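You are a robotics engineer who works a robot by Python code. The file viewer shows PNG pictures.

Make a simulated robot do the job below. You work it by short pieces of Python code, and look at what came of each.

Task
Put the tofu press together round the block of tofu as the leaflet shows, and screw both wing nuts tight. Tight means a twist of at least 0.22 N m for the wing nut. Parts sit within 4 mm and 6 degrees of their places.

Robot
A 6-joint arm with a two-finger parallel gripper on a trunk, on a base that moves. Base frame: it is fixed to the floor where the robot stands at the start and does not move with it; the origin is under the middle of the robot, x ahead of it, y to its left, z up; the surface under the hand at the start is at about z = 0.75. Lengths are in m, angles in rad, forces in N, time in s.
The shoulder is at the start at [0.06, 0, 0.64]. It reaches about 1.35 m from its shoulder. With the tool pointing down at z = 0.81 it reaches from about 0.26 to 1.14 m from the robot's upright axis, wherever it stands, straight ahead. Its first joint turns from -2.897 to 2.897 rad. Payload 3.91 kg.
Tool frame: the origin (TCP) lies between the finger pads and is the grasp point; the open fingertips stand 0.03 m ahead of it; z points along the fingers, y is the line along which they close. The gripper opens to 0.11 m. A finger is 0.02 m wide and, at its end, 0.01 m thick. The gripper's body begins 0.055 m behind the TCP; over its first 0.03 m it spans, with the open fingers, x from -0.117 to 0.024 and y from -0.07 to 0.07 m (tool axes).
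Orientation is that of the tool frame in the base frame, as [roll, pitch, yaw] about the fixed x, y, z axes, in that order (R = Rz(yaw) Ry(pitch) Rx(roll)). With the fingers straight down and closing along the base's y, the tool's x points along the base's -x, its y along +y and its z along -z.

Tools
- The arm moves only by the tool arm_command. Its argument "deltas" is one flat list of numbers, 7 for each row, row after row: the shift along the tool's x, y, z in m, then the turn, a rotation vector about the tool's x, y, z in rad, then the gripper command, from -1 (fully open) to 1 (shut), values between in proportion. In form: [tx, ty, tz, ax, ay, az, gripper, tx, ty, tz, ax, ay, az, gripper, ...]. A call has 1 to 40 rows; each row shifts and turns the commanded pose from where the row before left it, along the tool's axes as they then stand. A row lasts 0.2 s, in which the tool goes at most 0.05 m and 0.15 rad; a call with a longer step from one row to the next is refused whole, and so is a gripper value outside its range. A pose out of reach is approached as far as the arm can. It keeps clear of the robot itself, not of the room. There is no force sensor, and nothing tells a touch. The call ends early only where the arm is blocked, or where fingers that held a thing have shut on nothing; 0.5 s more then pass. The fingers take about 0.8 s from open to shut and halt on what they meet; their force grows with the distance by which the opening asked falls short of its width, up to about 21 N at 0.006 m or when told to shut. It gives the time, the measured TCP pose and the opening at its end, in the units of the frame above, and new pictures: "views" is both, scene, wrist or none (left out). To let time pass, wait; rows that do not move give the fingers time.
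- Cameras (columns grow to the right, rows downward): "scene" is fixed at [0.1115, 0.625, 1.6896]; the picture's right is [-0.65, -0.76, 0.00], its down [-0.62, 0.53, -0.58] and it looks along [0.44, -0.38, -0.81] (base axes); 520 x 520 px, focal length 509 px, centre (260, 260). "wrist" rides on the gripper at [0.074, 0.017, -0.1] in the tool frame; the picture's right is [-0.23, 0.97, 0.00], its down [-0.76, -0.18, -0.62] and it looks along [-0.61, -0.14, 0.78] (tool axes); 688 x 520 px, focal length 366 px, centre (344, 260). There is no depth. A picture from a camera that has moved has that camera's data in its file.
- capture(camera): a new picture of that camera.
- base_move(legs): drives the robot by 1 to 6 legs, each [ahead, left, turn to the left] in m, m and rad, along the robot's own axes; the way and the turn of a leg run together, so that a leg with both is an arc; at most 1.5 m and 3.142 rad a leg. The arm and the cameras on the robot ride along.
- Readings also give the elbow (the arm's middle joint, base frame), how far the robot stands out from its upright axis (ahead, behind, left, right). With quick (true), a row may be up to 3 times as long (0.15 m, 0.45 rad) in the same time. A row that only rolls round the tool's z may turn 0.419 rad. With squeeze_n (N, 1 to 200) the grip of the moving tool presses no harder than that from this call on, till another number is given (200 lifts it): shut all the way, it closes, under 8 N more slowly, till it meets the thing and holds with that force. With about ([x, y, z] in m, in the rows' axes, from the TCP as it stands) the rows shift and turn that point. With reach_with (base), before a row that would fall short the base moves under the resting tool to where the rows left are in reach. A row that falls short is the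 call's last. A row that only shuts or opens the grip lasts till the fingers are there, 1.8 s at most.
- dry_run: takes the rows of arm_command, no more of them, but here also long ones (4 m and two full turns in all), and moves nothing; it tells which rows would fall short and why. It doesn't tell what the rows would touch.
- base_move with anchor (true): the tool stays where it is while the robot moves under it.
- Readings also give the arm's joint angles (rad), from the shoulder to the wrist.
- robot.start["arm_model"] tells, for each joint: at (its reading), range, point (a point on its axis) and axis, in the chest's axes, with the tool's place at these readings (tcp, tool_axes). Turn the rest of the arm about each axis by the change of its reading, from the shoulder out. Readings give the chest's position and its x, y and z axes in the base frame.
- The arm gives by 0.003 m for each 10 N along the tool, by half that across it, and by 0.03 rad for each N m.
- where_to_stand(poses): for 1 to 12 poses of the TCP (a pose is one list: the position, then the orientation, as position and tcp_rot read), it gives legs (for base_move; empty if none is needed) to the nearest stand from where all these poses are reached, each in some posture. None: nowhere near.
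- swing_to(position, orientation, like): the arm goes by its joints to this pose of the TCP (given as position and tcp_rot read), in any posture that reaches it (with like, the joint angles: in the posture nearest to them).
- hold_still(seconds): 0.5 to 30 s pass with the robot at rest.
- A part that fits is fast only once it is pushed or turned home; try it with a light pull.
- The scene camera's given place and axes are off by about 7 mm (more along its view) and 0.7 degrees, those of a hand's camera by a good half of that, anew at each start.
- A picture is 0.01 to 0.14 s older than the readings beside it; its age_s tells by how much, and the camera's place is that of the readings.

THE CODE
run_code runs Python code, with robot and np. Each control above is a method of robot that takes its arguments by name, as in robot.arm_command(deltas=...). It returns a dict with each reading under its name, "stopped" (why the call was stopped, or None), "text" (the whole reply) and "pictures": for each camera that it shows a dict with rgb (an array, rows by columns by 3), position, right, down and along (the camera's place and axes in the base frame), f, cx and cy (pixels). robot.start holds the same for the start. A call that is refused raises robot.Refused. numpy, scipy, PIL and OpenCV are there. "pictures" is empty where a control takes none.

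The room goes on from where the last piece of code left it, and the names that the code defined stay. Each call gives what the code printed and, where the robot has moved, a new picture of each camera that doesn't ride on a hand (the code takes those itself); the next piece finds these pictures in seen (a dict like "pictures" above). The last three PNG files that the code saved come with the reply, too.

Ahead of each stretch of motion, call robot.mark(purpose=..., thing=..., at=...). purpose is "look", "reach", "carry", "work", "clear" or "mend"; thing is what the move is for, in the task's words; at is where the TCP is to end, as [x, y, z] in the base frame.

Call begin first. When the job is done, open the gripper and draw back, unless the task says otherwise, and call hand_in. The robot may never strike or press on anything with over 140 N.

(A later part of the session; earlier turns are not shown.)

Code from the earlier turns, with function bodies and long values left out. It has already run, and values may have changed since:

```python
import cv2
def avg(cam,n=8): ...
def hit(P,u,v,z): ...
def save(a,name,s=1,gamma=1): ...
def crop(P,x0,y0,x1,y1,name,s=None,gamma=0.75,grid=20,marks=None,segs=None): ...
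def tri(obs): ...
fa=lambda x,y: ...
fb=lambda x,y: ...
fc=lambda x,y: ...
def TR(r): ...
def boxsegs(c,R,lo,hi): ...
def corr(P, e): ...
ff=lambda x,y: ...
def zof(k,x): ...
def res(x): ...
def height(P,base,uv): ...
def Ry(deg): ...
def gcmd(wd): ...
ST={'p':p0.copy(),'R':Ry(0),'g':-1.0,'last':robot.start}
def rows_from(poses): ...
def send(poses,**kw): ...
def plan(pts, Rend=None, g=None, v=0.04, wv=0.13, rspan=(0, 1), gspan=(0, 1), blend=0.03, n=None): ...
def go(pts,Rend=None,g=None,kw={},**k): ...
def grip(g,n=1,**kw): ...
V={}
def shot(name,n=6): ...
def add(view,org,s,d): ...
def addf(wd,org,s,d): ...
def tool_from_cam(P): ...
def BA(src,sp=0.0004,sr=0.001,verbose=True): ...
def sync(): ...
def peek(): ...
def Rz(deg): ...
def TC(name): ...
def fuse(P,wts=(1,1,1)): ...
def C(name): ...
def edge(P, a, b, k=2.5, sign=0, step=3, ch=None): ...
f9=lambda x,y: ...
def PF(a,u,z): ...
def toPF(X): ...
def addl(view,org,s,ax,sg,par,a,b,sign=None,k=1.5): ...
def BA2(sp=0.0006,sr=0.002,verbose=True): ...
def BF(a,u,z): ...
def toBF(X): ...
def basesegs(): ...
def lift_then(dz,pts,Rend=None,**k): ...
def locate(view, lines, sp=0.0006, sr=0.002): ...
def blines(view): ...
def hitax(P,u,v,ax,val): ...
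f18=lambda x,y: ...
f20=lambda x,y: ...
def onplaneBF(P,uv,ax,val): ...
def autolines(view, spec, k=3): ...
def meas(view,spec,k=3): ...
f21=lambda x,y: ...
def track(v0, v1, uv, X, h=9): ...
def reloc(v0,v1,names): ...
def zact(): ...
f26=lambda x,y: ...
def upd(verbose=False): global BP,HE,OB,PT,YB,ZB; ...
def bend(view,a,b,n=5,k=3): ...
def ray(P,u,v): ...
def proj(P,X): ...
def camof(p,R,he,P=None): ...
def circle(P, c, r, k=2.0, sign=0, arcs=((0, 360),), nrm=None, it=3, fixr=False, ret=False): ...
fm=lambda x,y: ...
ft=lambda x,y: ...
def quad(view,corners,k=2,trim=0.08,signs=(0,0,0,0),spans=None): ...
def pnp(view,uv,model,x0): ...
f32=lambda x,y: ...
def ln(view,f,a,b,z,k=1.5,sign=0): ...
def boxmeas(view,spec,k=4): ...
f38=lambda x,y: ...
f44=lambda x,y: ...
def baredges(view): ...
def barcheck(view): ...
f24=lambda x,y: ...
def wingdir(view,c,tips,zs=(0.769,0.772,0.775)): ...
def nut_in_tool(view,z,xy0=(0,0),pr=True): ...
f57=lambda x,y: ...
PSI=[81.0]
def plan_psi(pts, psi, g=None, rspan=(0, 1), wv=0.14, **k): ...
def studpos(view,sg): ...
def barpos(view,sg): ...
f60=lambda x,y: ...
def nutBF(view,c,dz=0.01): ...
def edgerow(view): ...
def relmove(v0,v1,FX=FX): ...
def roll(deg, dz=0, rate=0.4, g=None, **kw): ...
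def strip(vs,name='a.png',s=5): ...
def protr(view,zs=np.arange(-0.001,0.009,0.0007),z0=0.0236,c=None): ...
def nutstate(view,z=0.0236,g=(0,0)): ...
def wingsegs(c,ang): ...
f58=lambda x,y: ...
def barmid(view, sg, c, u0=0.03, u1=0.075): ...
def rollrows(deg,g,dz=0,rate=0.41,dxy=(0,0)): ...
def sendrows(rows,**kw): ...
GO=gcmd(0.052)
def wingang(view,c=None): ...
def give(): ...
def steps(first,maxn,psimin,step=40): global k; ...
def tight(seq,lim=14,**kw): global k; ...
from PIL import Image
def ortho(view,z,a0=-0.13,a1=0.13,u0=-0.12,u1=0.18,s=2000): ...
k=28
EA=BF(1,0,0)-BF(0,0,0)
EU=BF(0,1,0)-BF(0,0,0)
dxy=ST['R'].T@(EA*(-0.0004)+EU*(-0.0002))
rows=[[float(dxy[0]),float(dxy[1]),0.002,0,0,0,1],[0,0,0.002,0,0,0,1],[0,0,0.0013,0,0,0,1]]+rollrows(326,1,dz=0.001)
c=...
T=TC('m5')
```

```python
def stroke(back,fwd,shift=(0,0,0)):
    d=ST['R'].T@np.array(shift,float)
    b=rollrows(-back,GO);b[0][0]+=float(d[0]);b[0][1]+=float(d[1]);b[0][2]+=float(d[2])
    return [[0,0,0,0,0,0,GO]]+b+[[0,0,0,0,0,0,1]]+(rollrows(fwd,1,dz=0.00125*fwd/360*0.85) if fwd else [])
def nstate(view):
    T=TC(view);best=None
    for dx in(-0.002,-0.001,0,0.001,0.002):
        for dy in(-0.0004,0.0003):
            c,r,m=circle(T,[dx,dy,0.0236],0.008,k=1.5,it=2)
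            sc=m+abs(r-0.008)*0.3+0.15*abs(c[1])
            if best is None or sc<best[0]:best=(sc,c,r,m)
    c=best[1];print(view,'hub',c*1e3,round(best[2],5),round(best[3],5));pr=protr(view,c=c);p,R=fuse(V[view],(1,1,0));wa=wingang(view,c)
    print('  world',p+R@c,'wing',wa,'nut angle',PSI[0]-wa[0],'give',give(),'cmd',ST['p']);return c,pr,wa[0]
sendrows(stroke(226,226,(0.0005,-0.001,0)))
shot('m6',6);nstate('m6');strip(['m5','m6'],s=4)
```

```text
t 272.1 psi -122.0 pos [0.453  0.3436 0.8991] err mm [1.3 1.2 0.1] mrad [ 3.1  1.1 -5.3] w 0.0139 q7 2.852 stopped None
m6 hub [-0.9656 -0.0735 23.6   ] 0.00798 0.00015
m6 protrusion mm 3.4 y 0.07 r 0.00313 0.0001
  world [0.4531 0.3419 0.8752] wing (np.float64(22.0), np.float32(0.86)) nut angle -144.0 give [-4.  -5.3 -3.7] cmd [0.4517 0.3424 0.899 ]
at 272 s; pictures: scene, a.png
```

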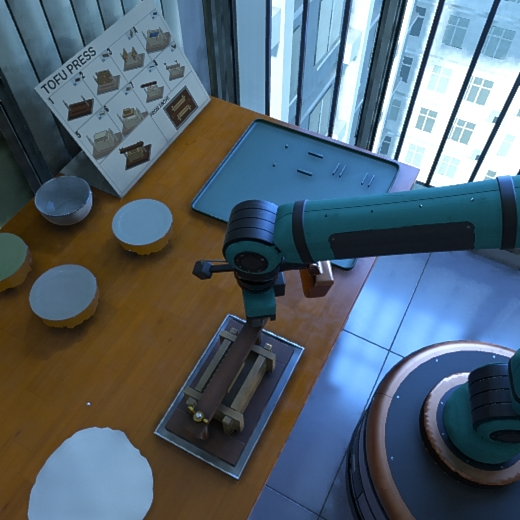

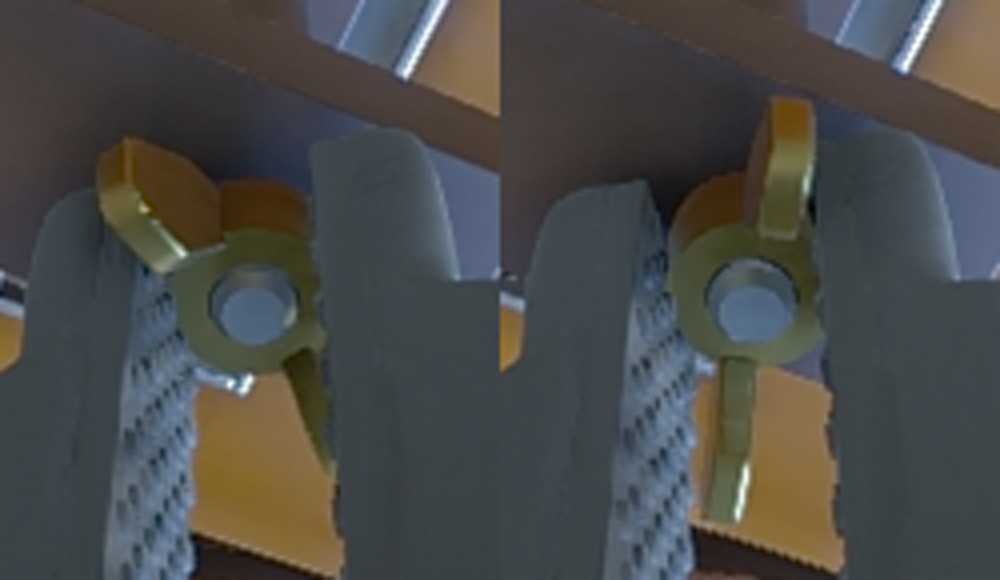

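```python
sendrows(stroke(316,316,(0.0001,-0.0003,0)))
shot('m7',6);nstate('m7');strip(['m6','m7'],s=4)
```

```text
t 280.3 psi -122.0 pos [0.4528 0.3432 0.8986] err mm [1.  1.1 0.5] mrad [ 6.5 -4.7 -2.3] w 0.0139 q7 2.848 stopped None
m7 hub [-0.5224 -0.1659 23.6   ] 0.00792 0.00014
m7 protrusion mm 4.33 y 0.07 r 0.0031 8e-05
  world [0.4525 0.342  0.875 ] wing (np.float64(-23.0), np.float32(0.66)) nut angle -99.00000000000003 give [ 0.2 -2.3  0.3] cmd [0.4518 0.3421 0.8981]
at 280 s; pictures: scene, a.png
```

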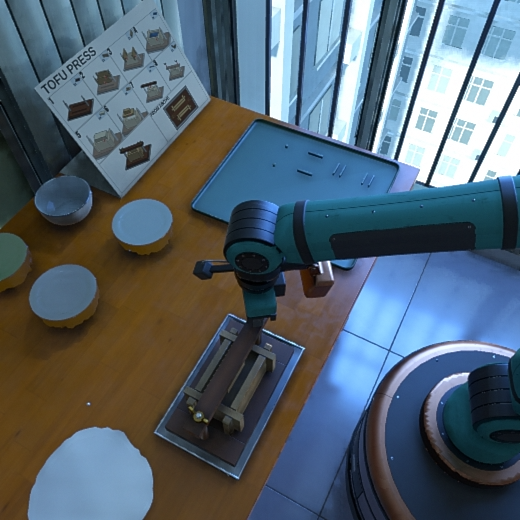

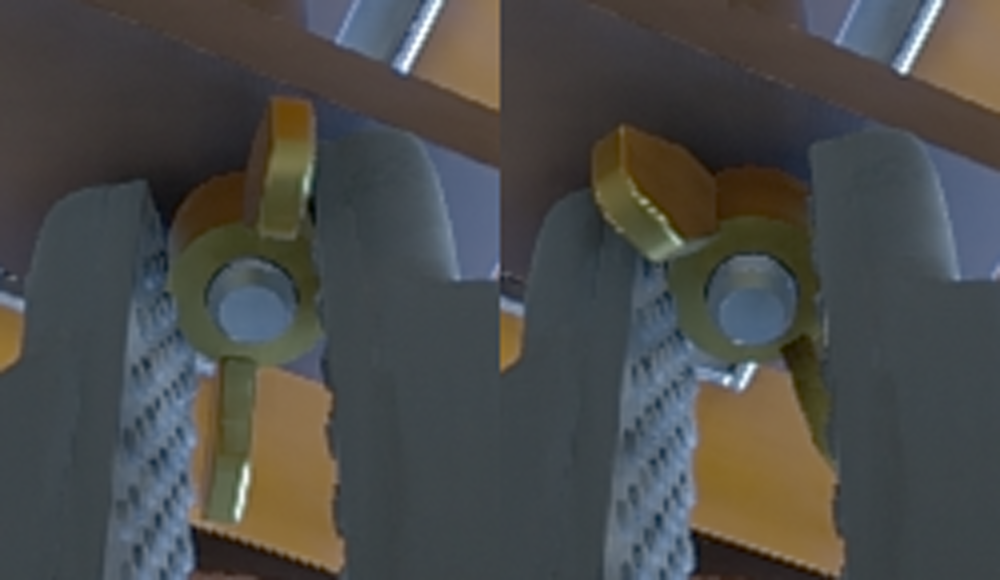

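```python
sendrows(stroke(225,225))
shot('m8',6);nstate('m8');strip(['m7','m8'],s=4)
```

```text
t 286.6 psi -122.0 pos [0.4524 0.3427 0.8971] err mm [ 0.6  0.6 -0.3] mrad [ 0.  -1.9  1.7] w 0.0139 q7 2.847 stopped None
m8 hub [-0.4143 -0.0224 23.6   ] 0.00801 0.00019
m8 protrusion mm 4.58 y 0.0 r 0.00316 0.0001
  world [0.453  0.3415 0.874 ] wing (np.float64(21.0), np.float32(0.7)) nut angle -143.00000000000003 give [2.8 1.7 1.3] cmd [0.4518 0.3421 0.8974]
at 287 s; pictures: scene, a.png
```

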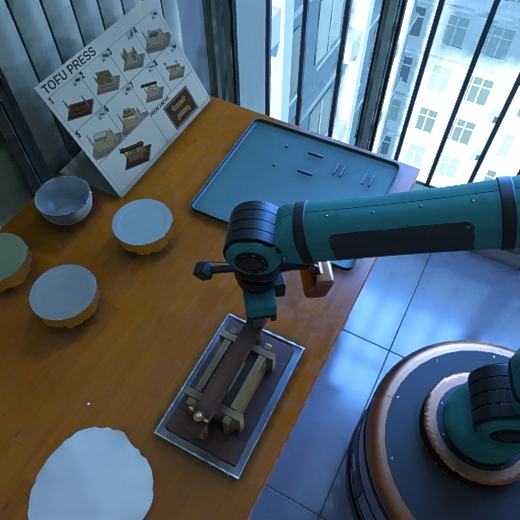

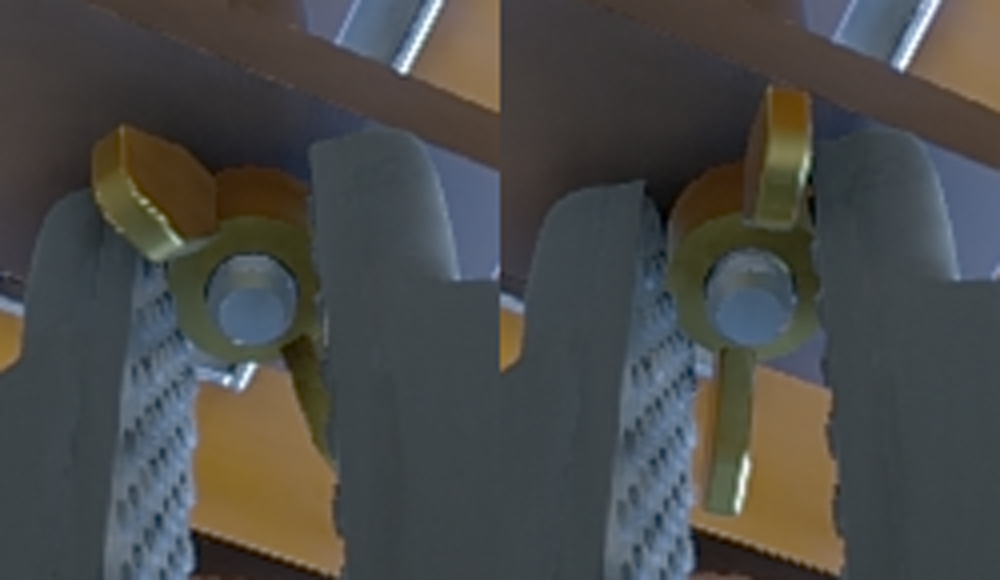

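```python
from scipy import ndimage as ndi
def prof(view):
    T=TC(view);im=V[view]['rgb'].astype(float)+3;b=np.log(im[...,2]/((im[...,0]+im[...,1])/2));L=im.mean(2)
    sub=b[196:232,334:364];thr=(np.percentile(sub,85)+np.percentile(sub,20))/2
    Z=ndi.zoom(sub,8,order=3)>thr;lab,n=ndi.label(Z);m=lab==lab[int((215-196)*8),int((348-334)*8)];m=ndi.binary_fill_holes(m)
    ys,xs=np.nonzero(m);cx=int(xs.mean());col=m[:,cx-16:cx+16].sum(0).mean()/8
    return round(col,2),round(m.sum()/64,1)
for n in['n%d'%i for i in range(2,19)]+['n27','m5','m6','m7','m8']:
    print(n,np.round(np.degrees(np.arctan2(V[n]['cmd'][1][1,0],V[n]['cmd'][1][0,0]))-180,0),V[n]['cmd'][0][2].round(4),round(V[n]['w'],4),prof(n))
vs=['n5','n7','n8','n9','n10','n13','m6','m7','m8']
ims=[cv2.resize(np.clip(255*(V[n]['rgb'][188:236,330:366]/150)**0.8,0,255).astype(np.uint8),None,fx=5,fy=5,interpolation=cv2.INTER_CUBIC) for n in vs]
Image.fromarray(np.concatenate(ims,1)).save('a.png')
```

```text
n2 -106.0 0.8991 0.0142 (np.float64(22.6), np.float64(413.5))
n3 -288.0 0.9003 0.0519 (np.float64(23.77), np.float64(462.3))
n4 -106.0 0.8998 0.0146 (np.float64(23.47), np.float64(441.2))
n5 -106.0 0.8992 0.0146 (np.float64(24.5), np.float64(464.4))
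n6 -286.0 0.8992 0.0522 (np.float64(25.64), np.float64(480.2))
n7 -106.0 0.8986 0.0143 (np.float64(25.22), np.float64(496.8))
n8 -286.0 0.8986 0.0521 (np.float64(25.9), np.float64(491.8))
n9 -106.0 0.898 0.0145 (np.float64(26.46), np.float64(527.5))
n10 -246.0 0.898 0.0523 (np.float64(28.05), np.float64(534.8))
n11 -106.0 0.8973 0.0145 (np.float64(26.3), np.float64(514.0))
n12 -326.0 0.8972 0.0145 (np.float64(27.43), np.float64(547.6))
n13 -1.0 0.897 0.0145 (np.float64(27.47), np.float64(517.1))
n14 -36.0 0.8969 0.0145 (np.float64(29.23), np.float64(588.0))
n15 -71.0 0.8968 0.0145 (np.float64(26.6), np.float64(479.1))
n16 -106.0 0.8967 0.0145 (np.float64(27.05), np.float64(524.6))
n17 -322.0 0.8966 0.0151 (np.float64(29.0), np.float64(603.0))
n18 -346.0 0.8966 0.0142 (np.float64(30.41), np.float64(626.6))
n27 -22.0 0.8966 0.0402 (np.float64(29.4), np.float64(609.7))
m5 -122.0 0.8997 0.0139 (np.float64(22.36), np.float64(431.6))
m6 -122.0 0.899 0.0139 (np.float64(23.13), np.float64(442.5))
m7 -122.0 0.8981 0.0139 (np.float64(25.4), np.float64(507.1))
m8 -122.0 0.8974 0.0139 (np.float64(25.72), np.float64(511.7))
at 287 s; pictures: a.png
```

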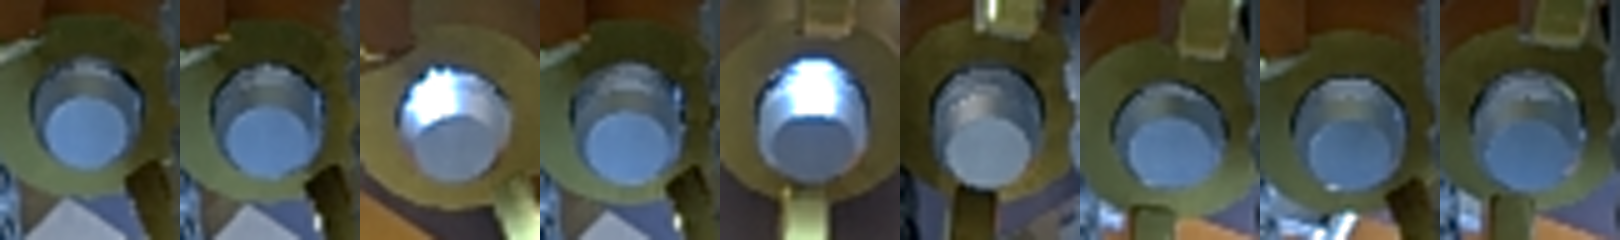

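```python
sendrows(stroke(316,270,(0,0,0.0003)))
shot('m9',6);nstate('m9');print(prof('m9'));strip(['m8','m9'],s=4)
```

```text
t 294.3 psi -76.0 pos [0.4517 0.3421 0.8971] err mm [-0.1 -0.   0.2] mrad [ 2.1 -0.1 -2.1] w 0.0139 q7 2.047 stopped None
m9 hub [-0.0271  0.0869 23.6   ] 0.00798 0.00012
m9 protrusion mm 5.27 y -0.07 r 0.00307 4e-05
  world [0.4529 0.3412 0.8732] wing (np.float64(-24.0), np.float32(0.64)) nut angle -52.0 give [-2.9 -2.1 -3.5] cmd [0.4518 0.3421 0.8969]
(np.float64(26.66), np.float64(504.5))
at 294 s; pictures: scene, a.png
```

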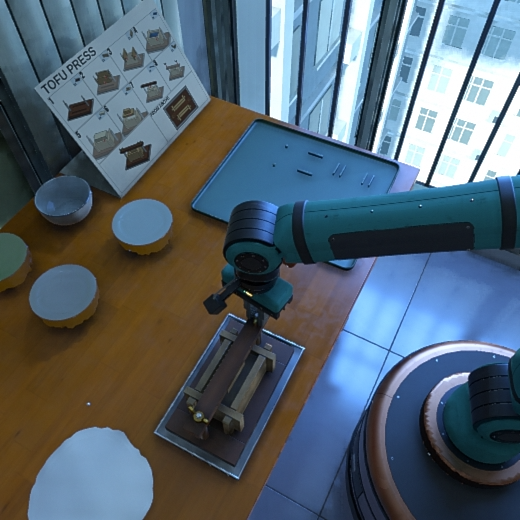

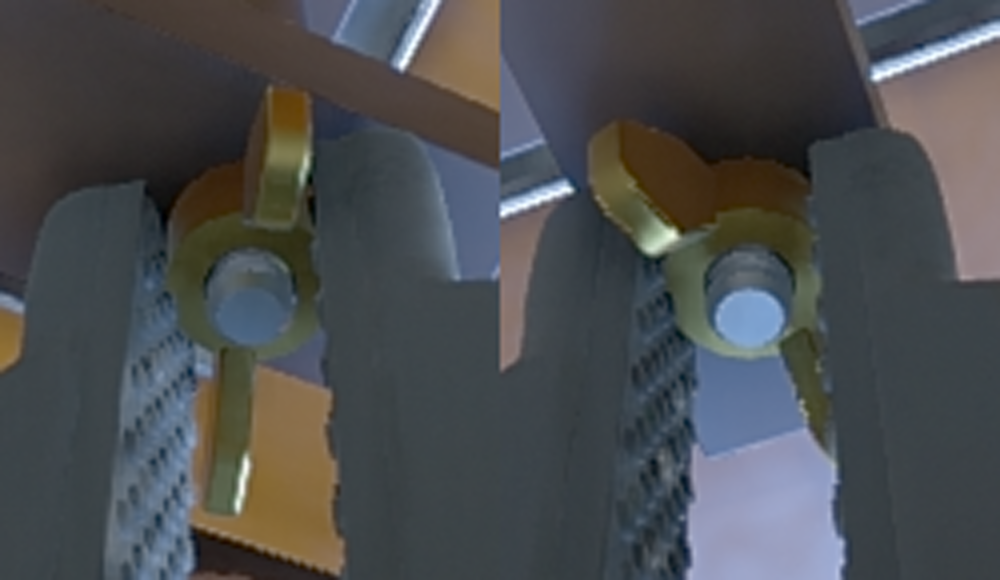

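```python
print(steps(stroke(226,0,(0,0,0.0003)),5,-122,step=54))
nstate('n%d'%(k-1));print(prof('n%d'%(k-1)))
```

```text
t 299.3 psi 96.0 pos [0.4515 0.3418 0.8984] err mm [-0.3 -0.3  1.3] mrad [1.2 7.8 2.1] w 0.0139 q7 -0.963 stopped None
    n28 (np.float64(23.0), np.float32(0.68)) [5.  2.1 3.5]
t 300.8 psi 42.0 pos [0.4513 0.3416 0.8982] err mm [-0.5 -0.5  1.3] mrad [ 3.5  4.5 -4.4] w 0.0139 q7 -0.014 stopped None
    n29 (np.float64(22.0), np.float32(0.69)) [-3.6 -4.4 -3. ]
t 302.2 psi -12.0 pos [0.4513 0.3418 0.8979] err mm [-0.5 -0.3  1.2] mrad [ 2.   1.6 -2.2] w 0.014 q7 0.927 stopped None
    n30 (np.float64(-23.0), np.float32(0.65)) [-1.4 -2.2 -1.6]
True
n30 hub [-0.077   0.1681 23.6   ] 0.00782 0.00017
n30 protrusion mm 5.61 y 0.12 r 0.00301 4e-05
  world [0.4532 0.3416 0.8738] wing (np.float64(-22.0), np.float32(0.68)) nut angle 10.0 give [-1.4 -2.2 -1.6] cmd [0.4518 0.3421 0.8967]
(np.float64(31.14), np.float64(641.6))
at 302 s; pictures: scene, a.png
```

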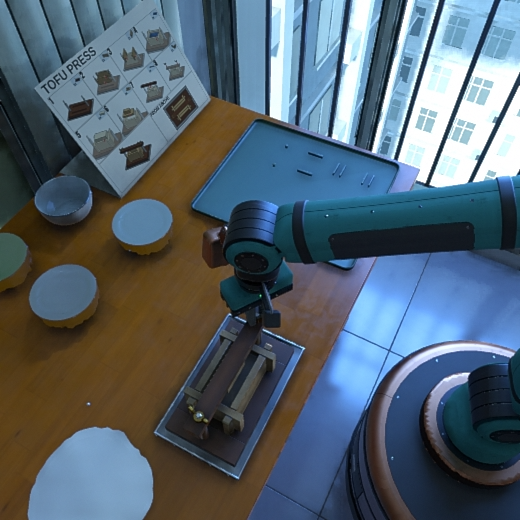

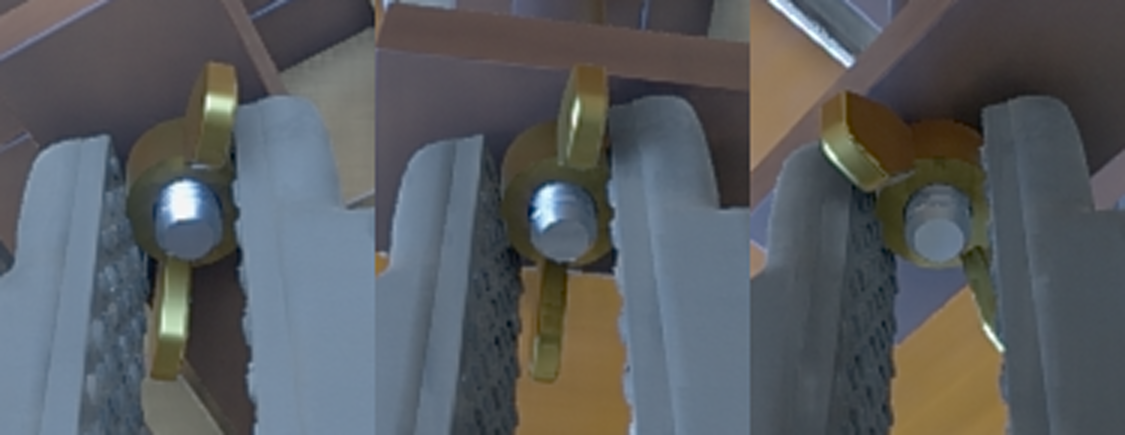

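```python
tight([16,7,5,4,4],lim=13)
```

```text
t 303.4 psi -28.0 pos [0.4521 0.3426 0.8978] err mm [0.3 0.5 1.1] mrad [ 1.8 -2.1  1.1] w 0.015 q7 1.204 stopped None
    n31 wing (np.float64(-31.0), np.float32(0.55)) nut angle 3.0000000000000036 give [4.5 1.1 1.7]
t 304.4 psi -35.0 pos [0.4523 0.3426 0.8978] err mm [0.5 0.5 1.1] mrad [ 2.2  2.1 10.3] w 0.015 q7 1.318 stopped None
    n32 wing (np.float64(-32.0), np.float32(0.56)) nut angle -3.0 give [10.1 10.3  9.9]
t 305.2 psi -40.0 pos [0.4523 0.3426 0.8978] err mm [0.5 0.5 1.1] mrad [ 0.8  1.9 15.5] w 0.0155 q7 1.398 stopped None
    n33 wing (np.float64(-32.0), np.float32(0.55)) nut angle -8.0 give [18.7 15.5 17.1]
at 305 s; pictures: scene, a.png
```

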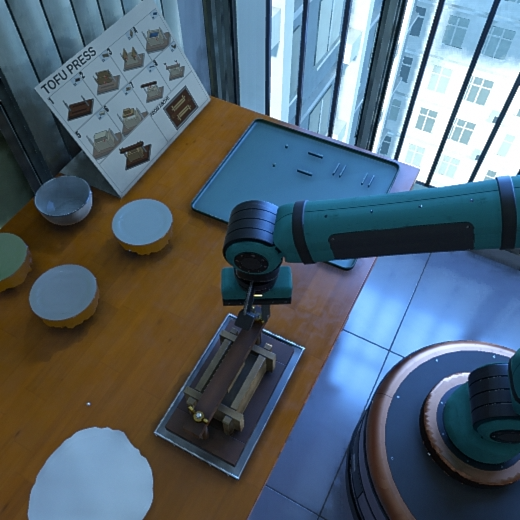

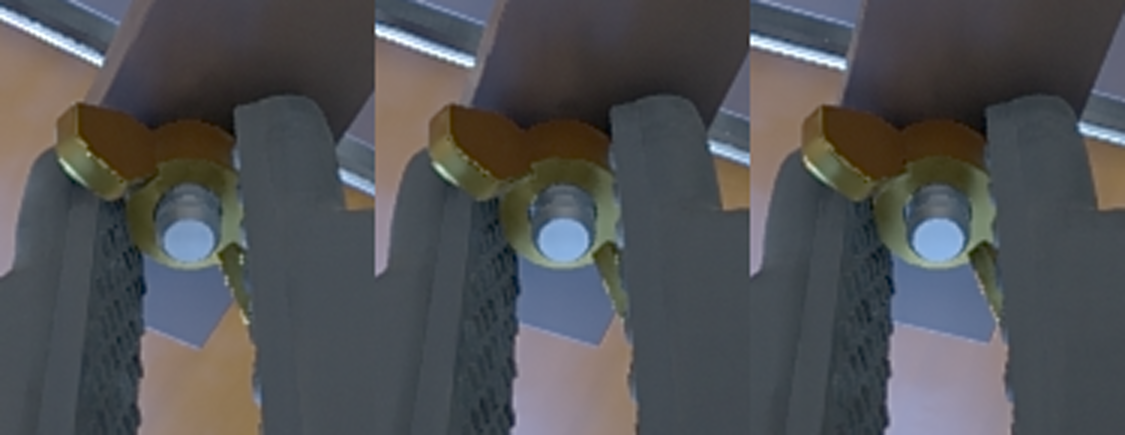

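```python
end=np.array([0.47,0.26,1.04])
robot.mark(purpose='clear',thing='second wing nut',at=[float(v) for v in end])
g0=give()
sendrows([[0,0,0,0,0,0,gcmd(0.05)]])
g1=give();print(g0,g1,g0-g1,'N m',(g0-g1).mean()/30)
shot('m10',4);nstate('m10')
if (g0-g1).mean()>10.5:
    p0=ST['p'].copy()
    go([np.r_[p0[:2],0.98],end],ST['R'],-1.0,v=0.035,blend=0.04)
    shot('m11',6)
    Image.fromarray(np.clip(255*(V['m11']['rgb']/255)**0.7,0,255).astype(np.uint8)).resize((1032,780)).save('b.png')
strip(['n33','m10'],s=3)
crop(avg('scene',10),145,290,315,490,'c.png',s=6)
```

```text
t 305.7 psi -40.0 pos [0.4539 0.3422 0.898 ] err mm [2.1 0.1 1.3] mrad [-0.7  3.2  0.5] w 0.0502 q7 1.415 stopped None
[18.7 15.5 17.1] [2.  0.5 0.1] [16.7 15.  17. ] N m 0.5411111111111111
m10 hub [ 0.0512 -0.3029 23.6   ] 0.00805 3e-05
m10 protrusion mm 5.8 y -0.37 r 0.00302 4e-05
  world [0.454  0.3424 0.8739] wing (np.float64(-32.0), np.float32(0.51)) nut angle -8.0 give [2.  0.5 0.1] cmd [0.4518 0.3421 0.8967]
t 307.6 pos [0.4716 0.2581 1.0414] err mm [ 1.6 -1.9  1.4] rot err mrad [ 3.3  6.4 -4.5] w 0.1097 q7 1.262 stopped None
c.png origin 145 290 scale 6
at 308 s; pictures: scene, b.png, a.png, c.png
```

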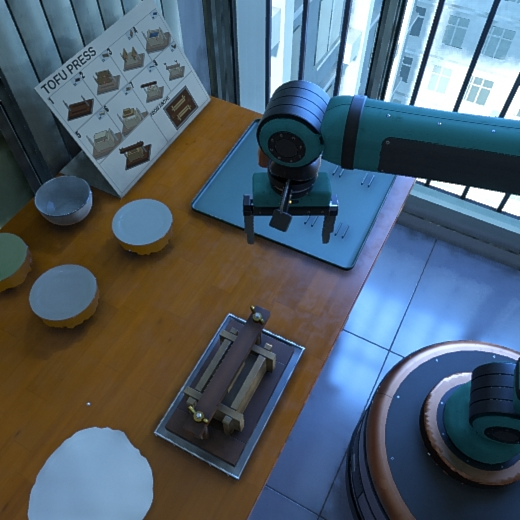

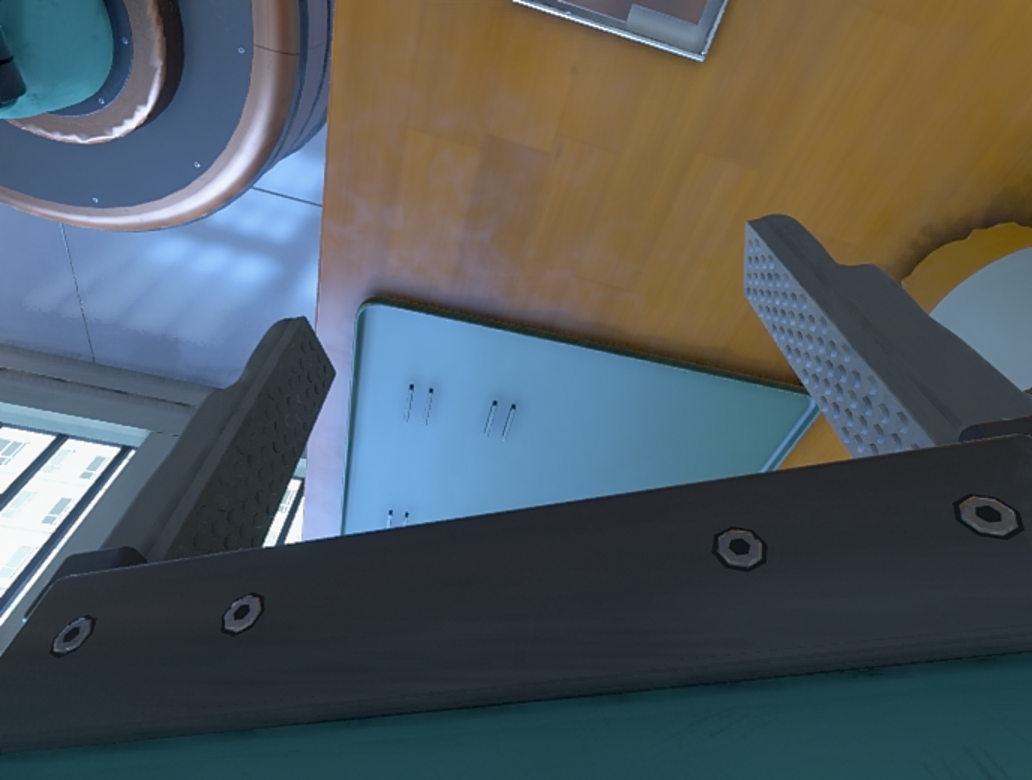

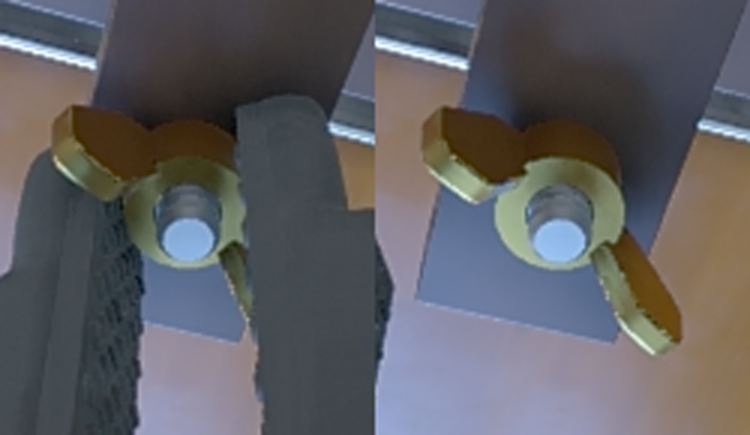

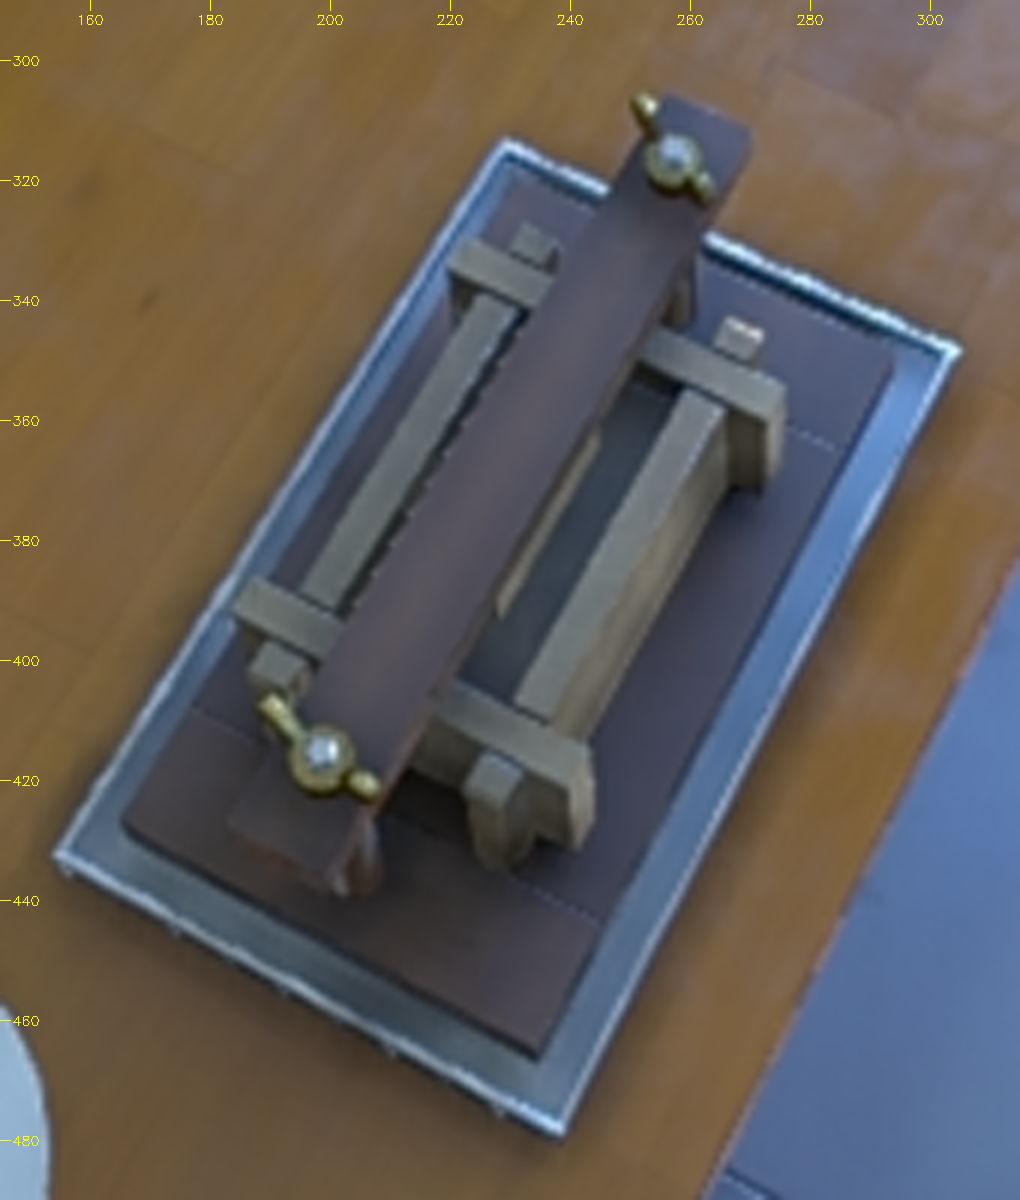

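```python
a=robot.start['pictures']['scene']['rgb'].astype(float);S=avg('scene',10);b=S['rgb']
Image.fromarray(np.concatenate([a,b],1).astype(np.uint8)).resize((1560,780),Image.LANCZOS).save('a.png')
crop(S,30,0,215,200,'b.png',s=6)
```

```text
b.png origin 30 0 scale 6
at 308 s; pictures: a.png, b.png
```

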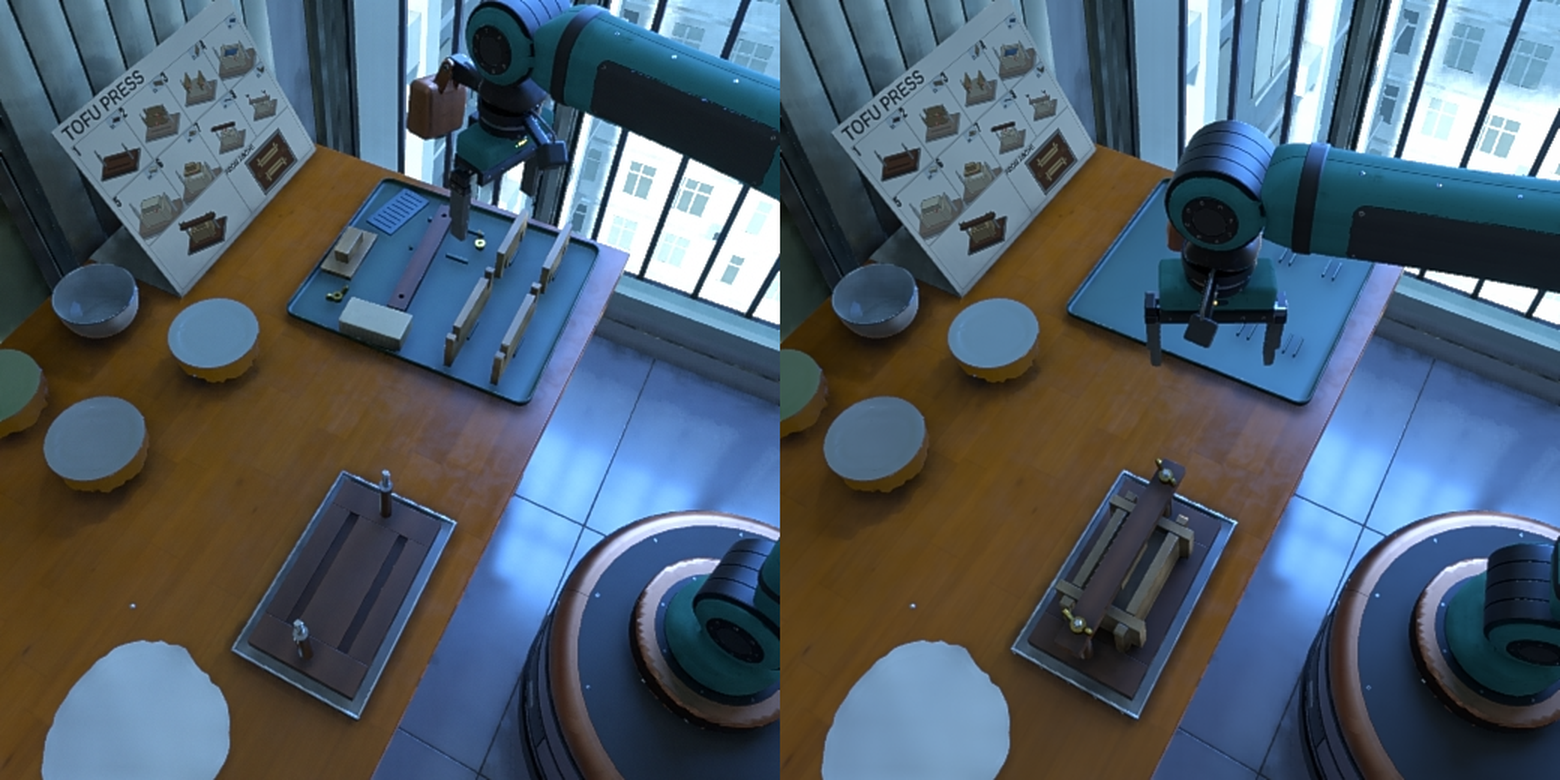

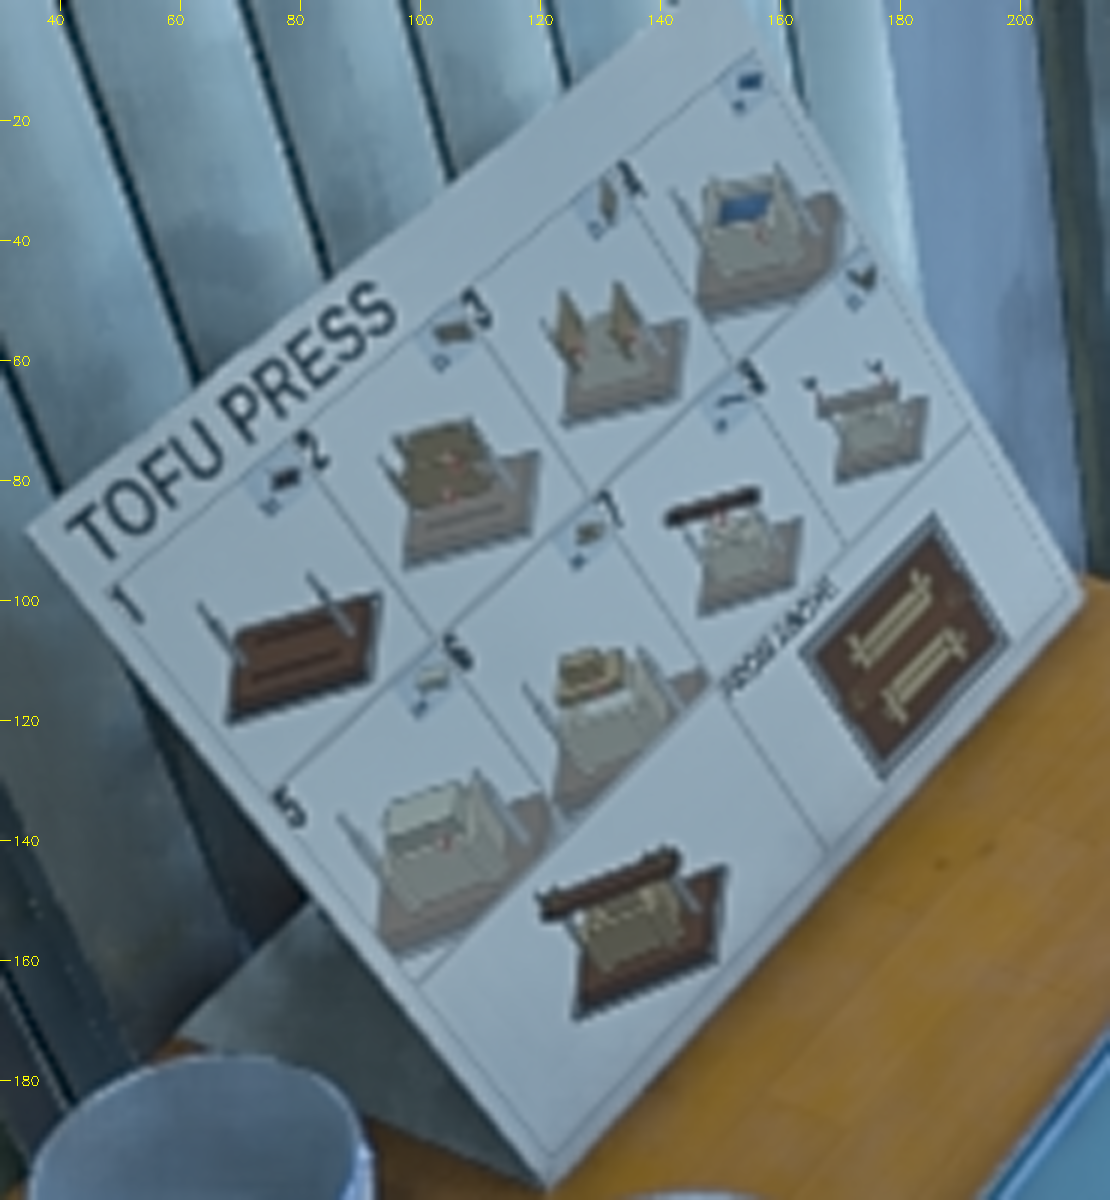

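Request:
hand_in()

```text
Handed in.
```

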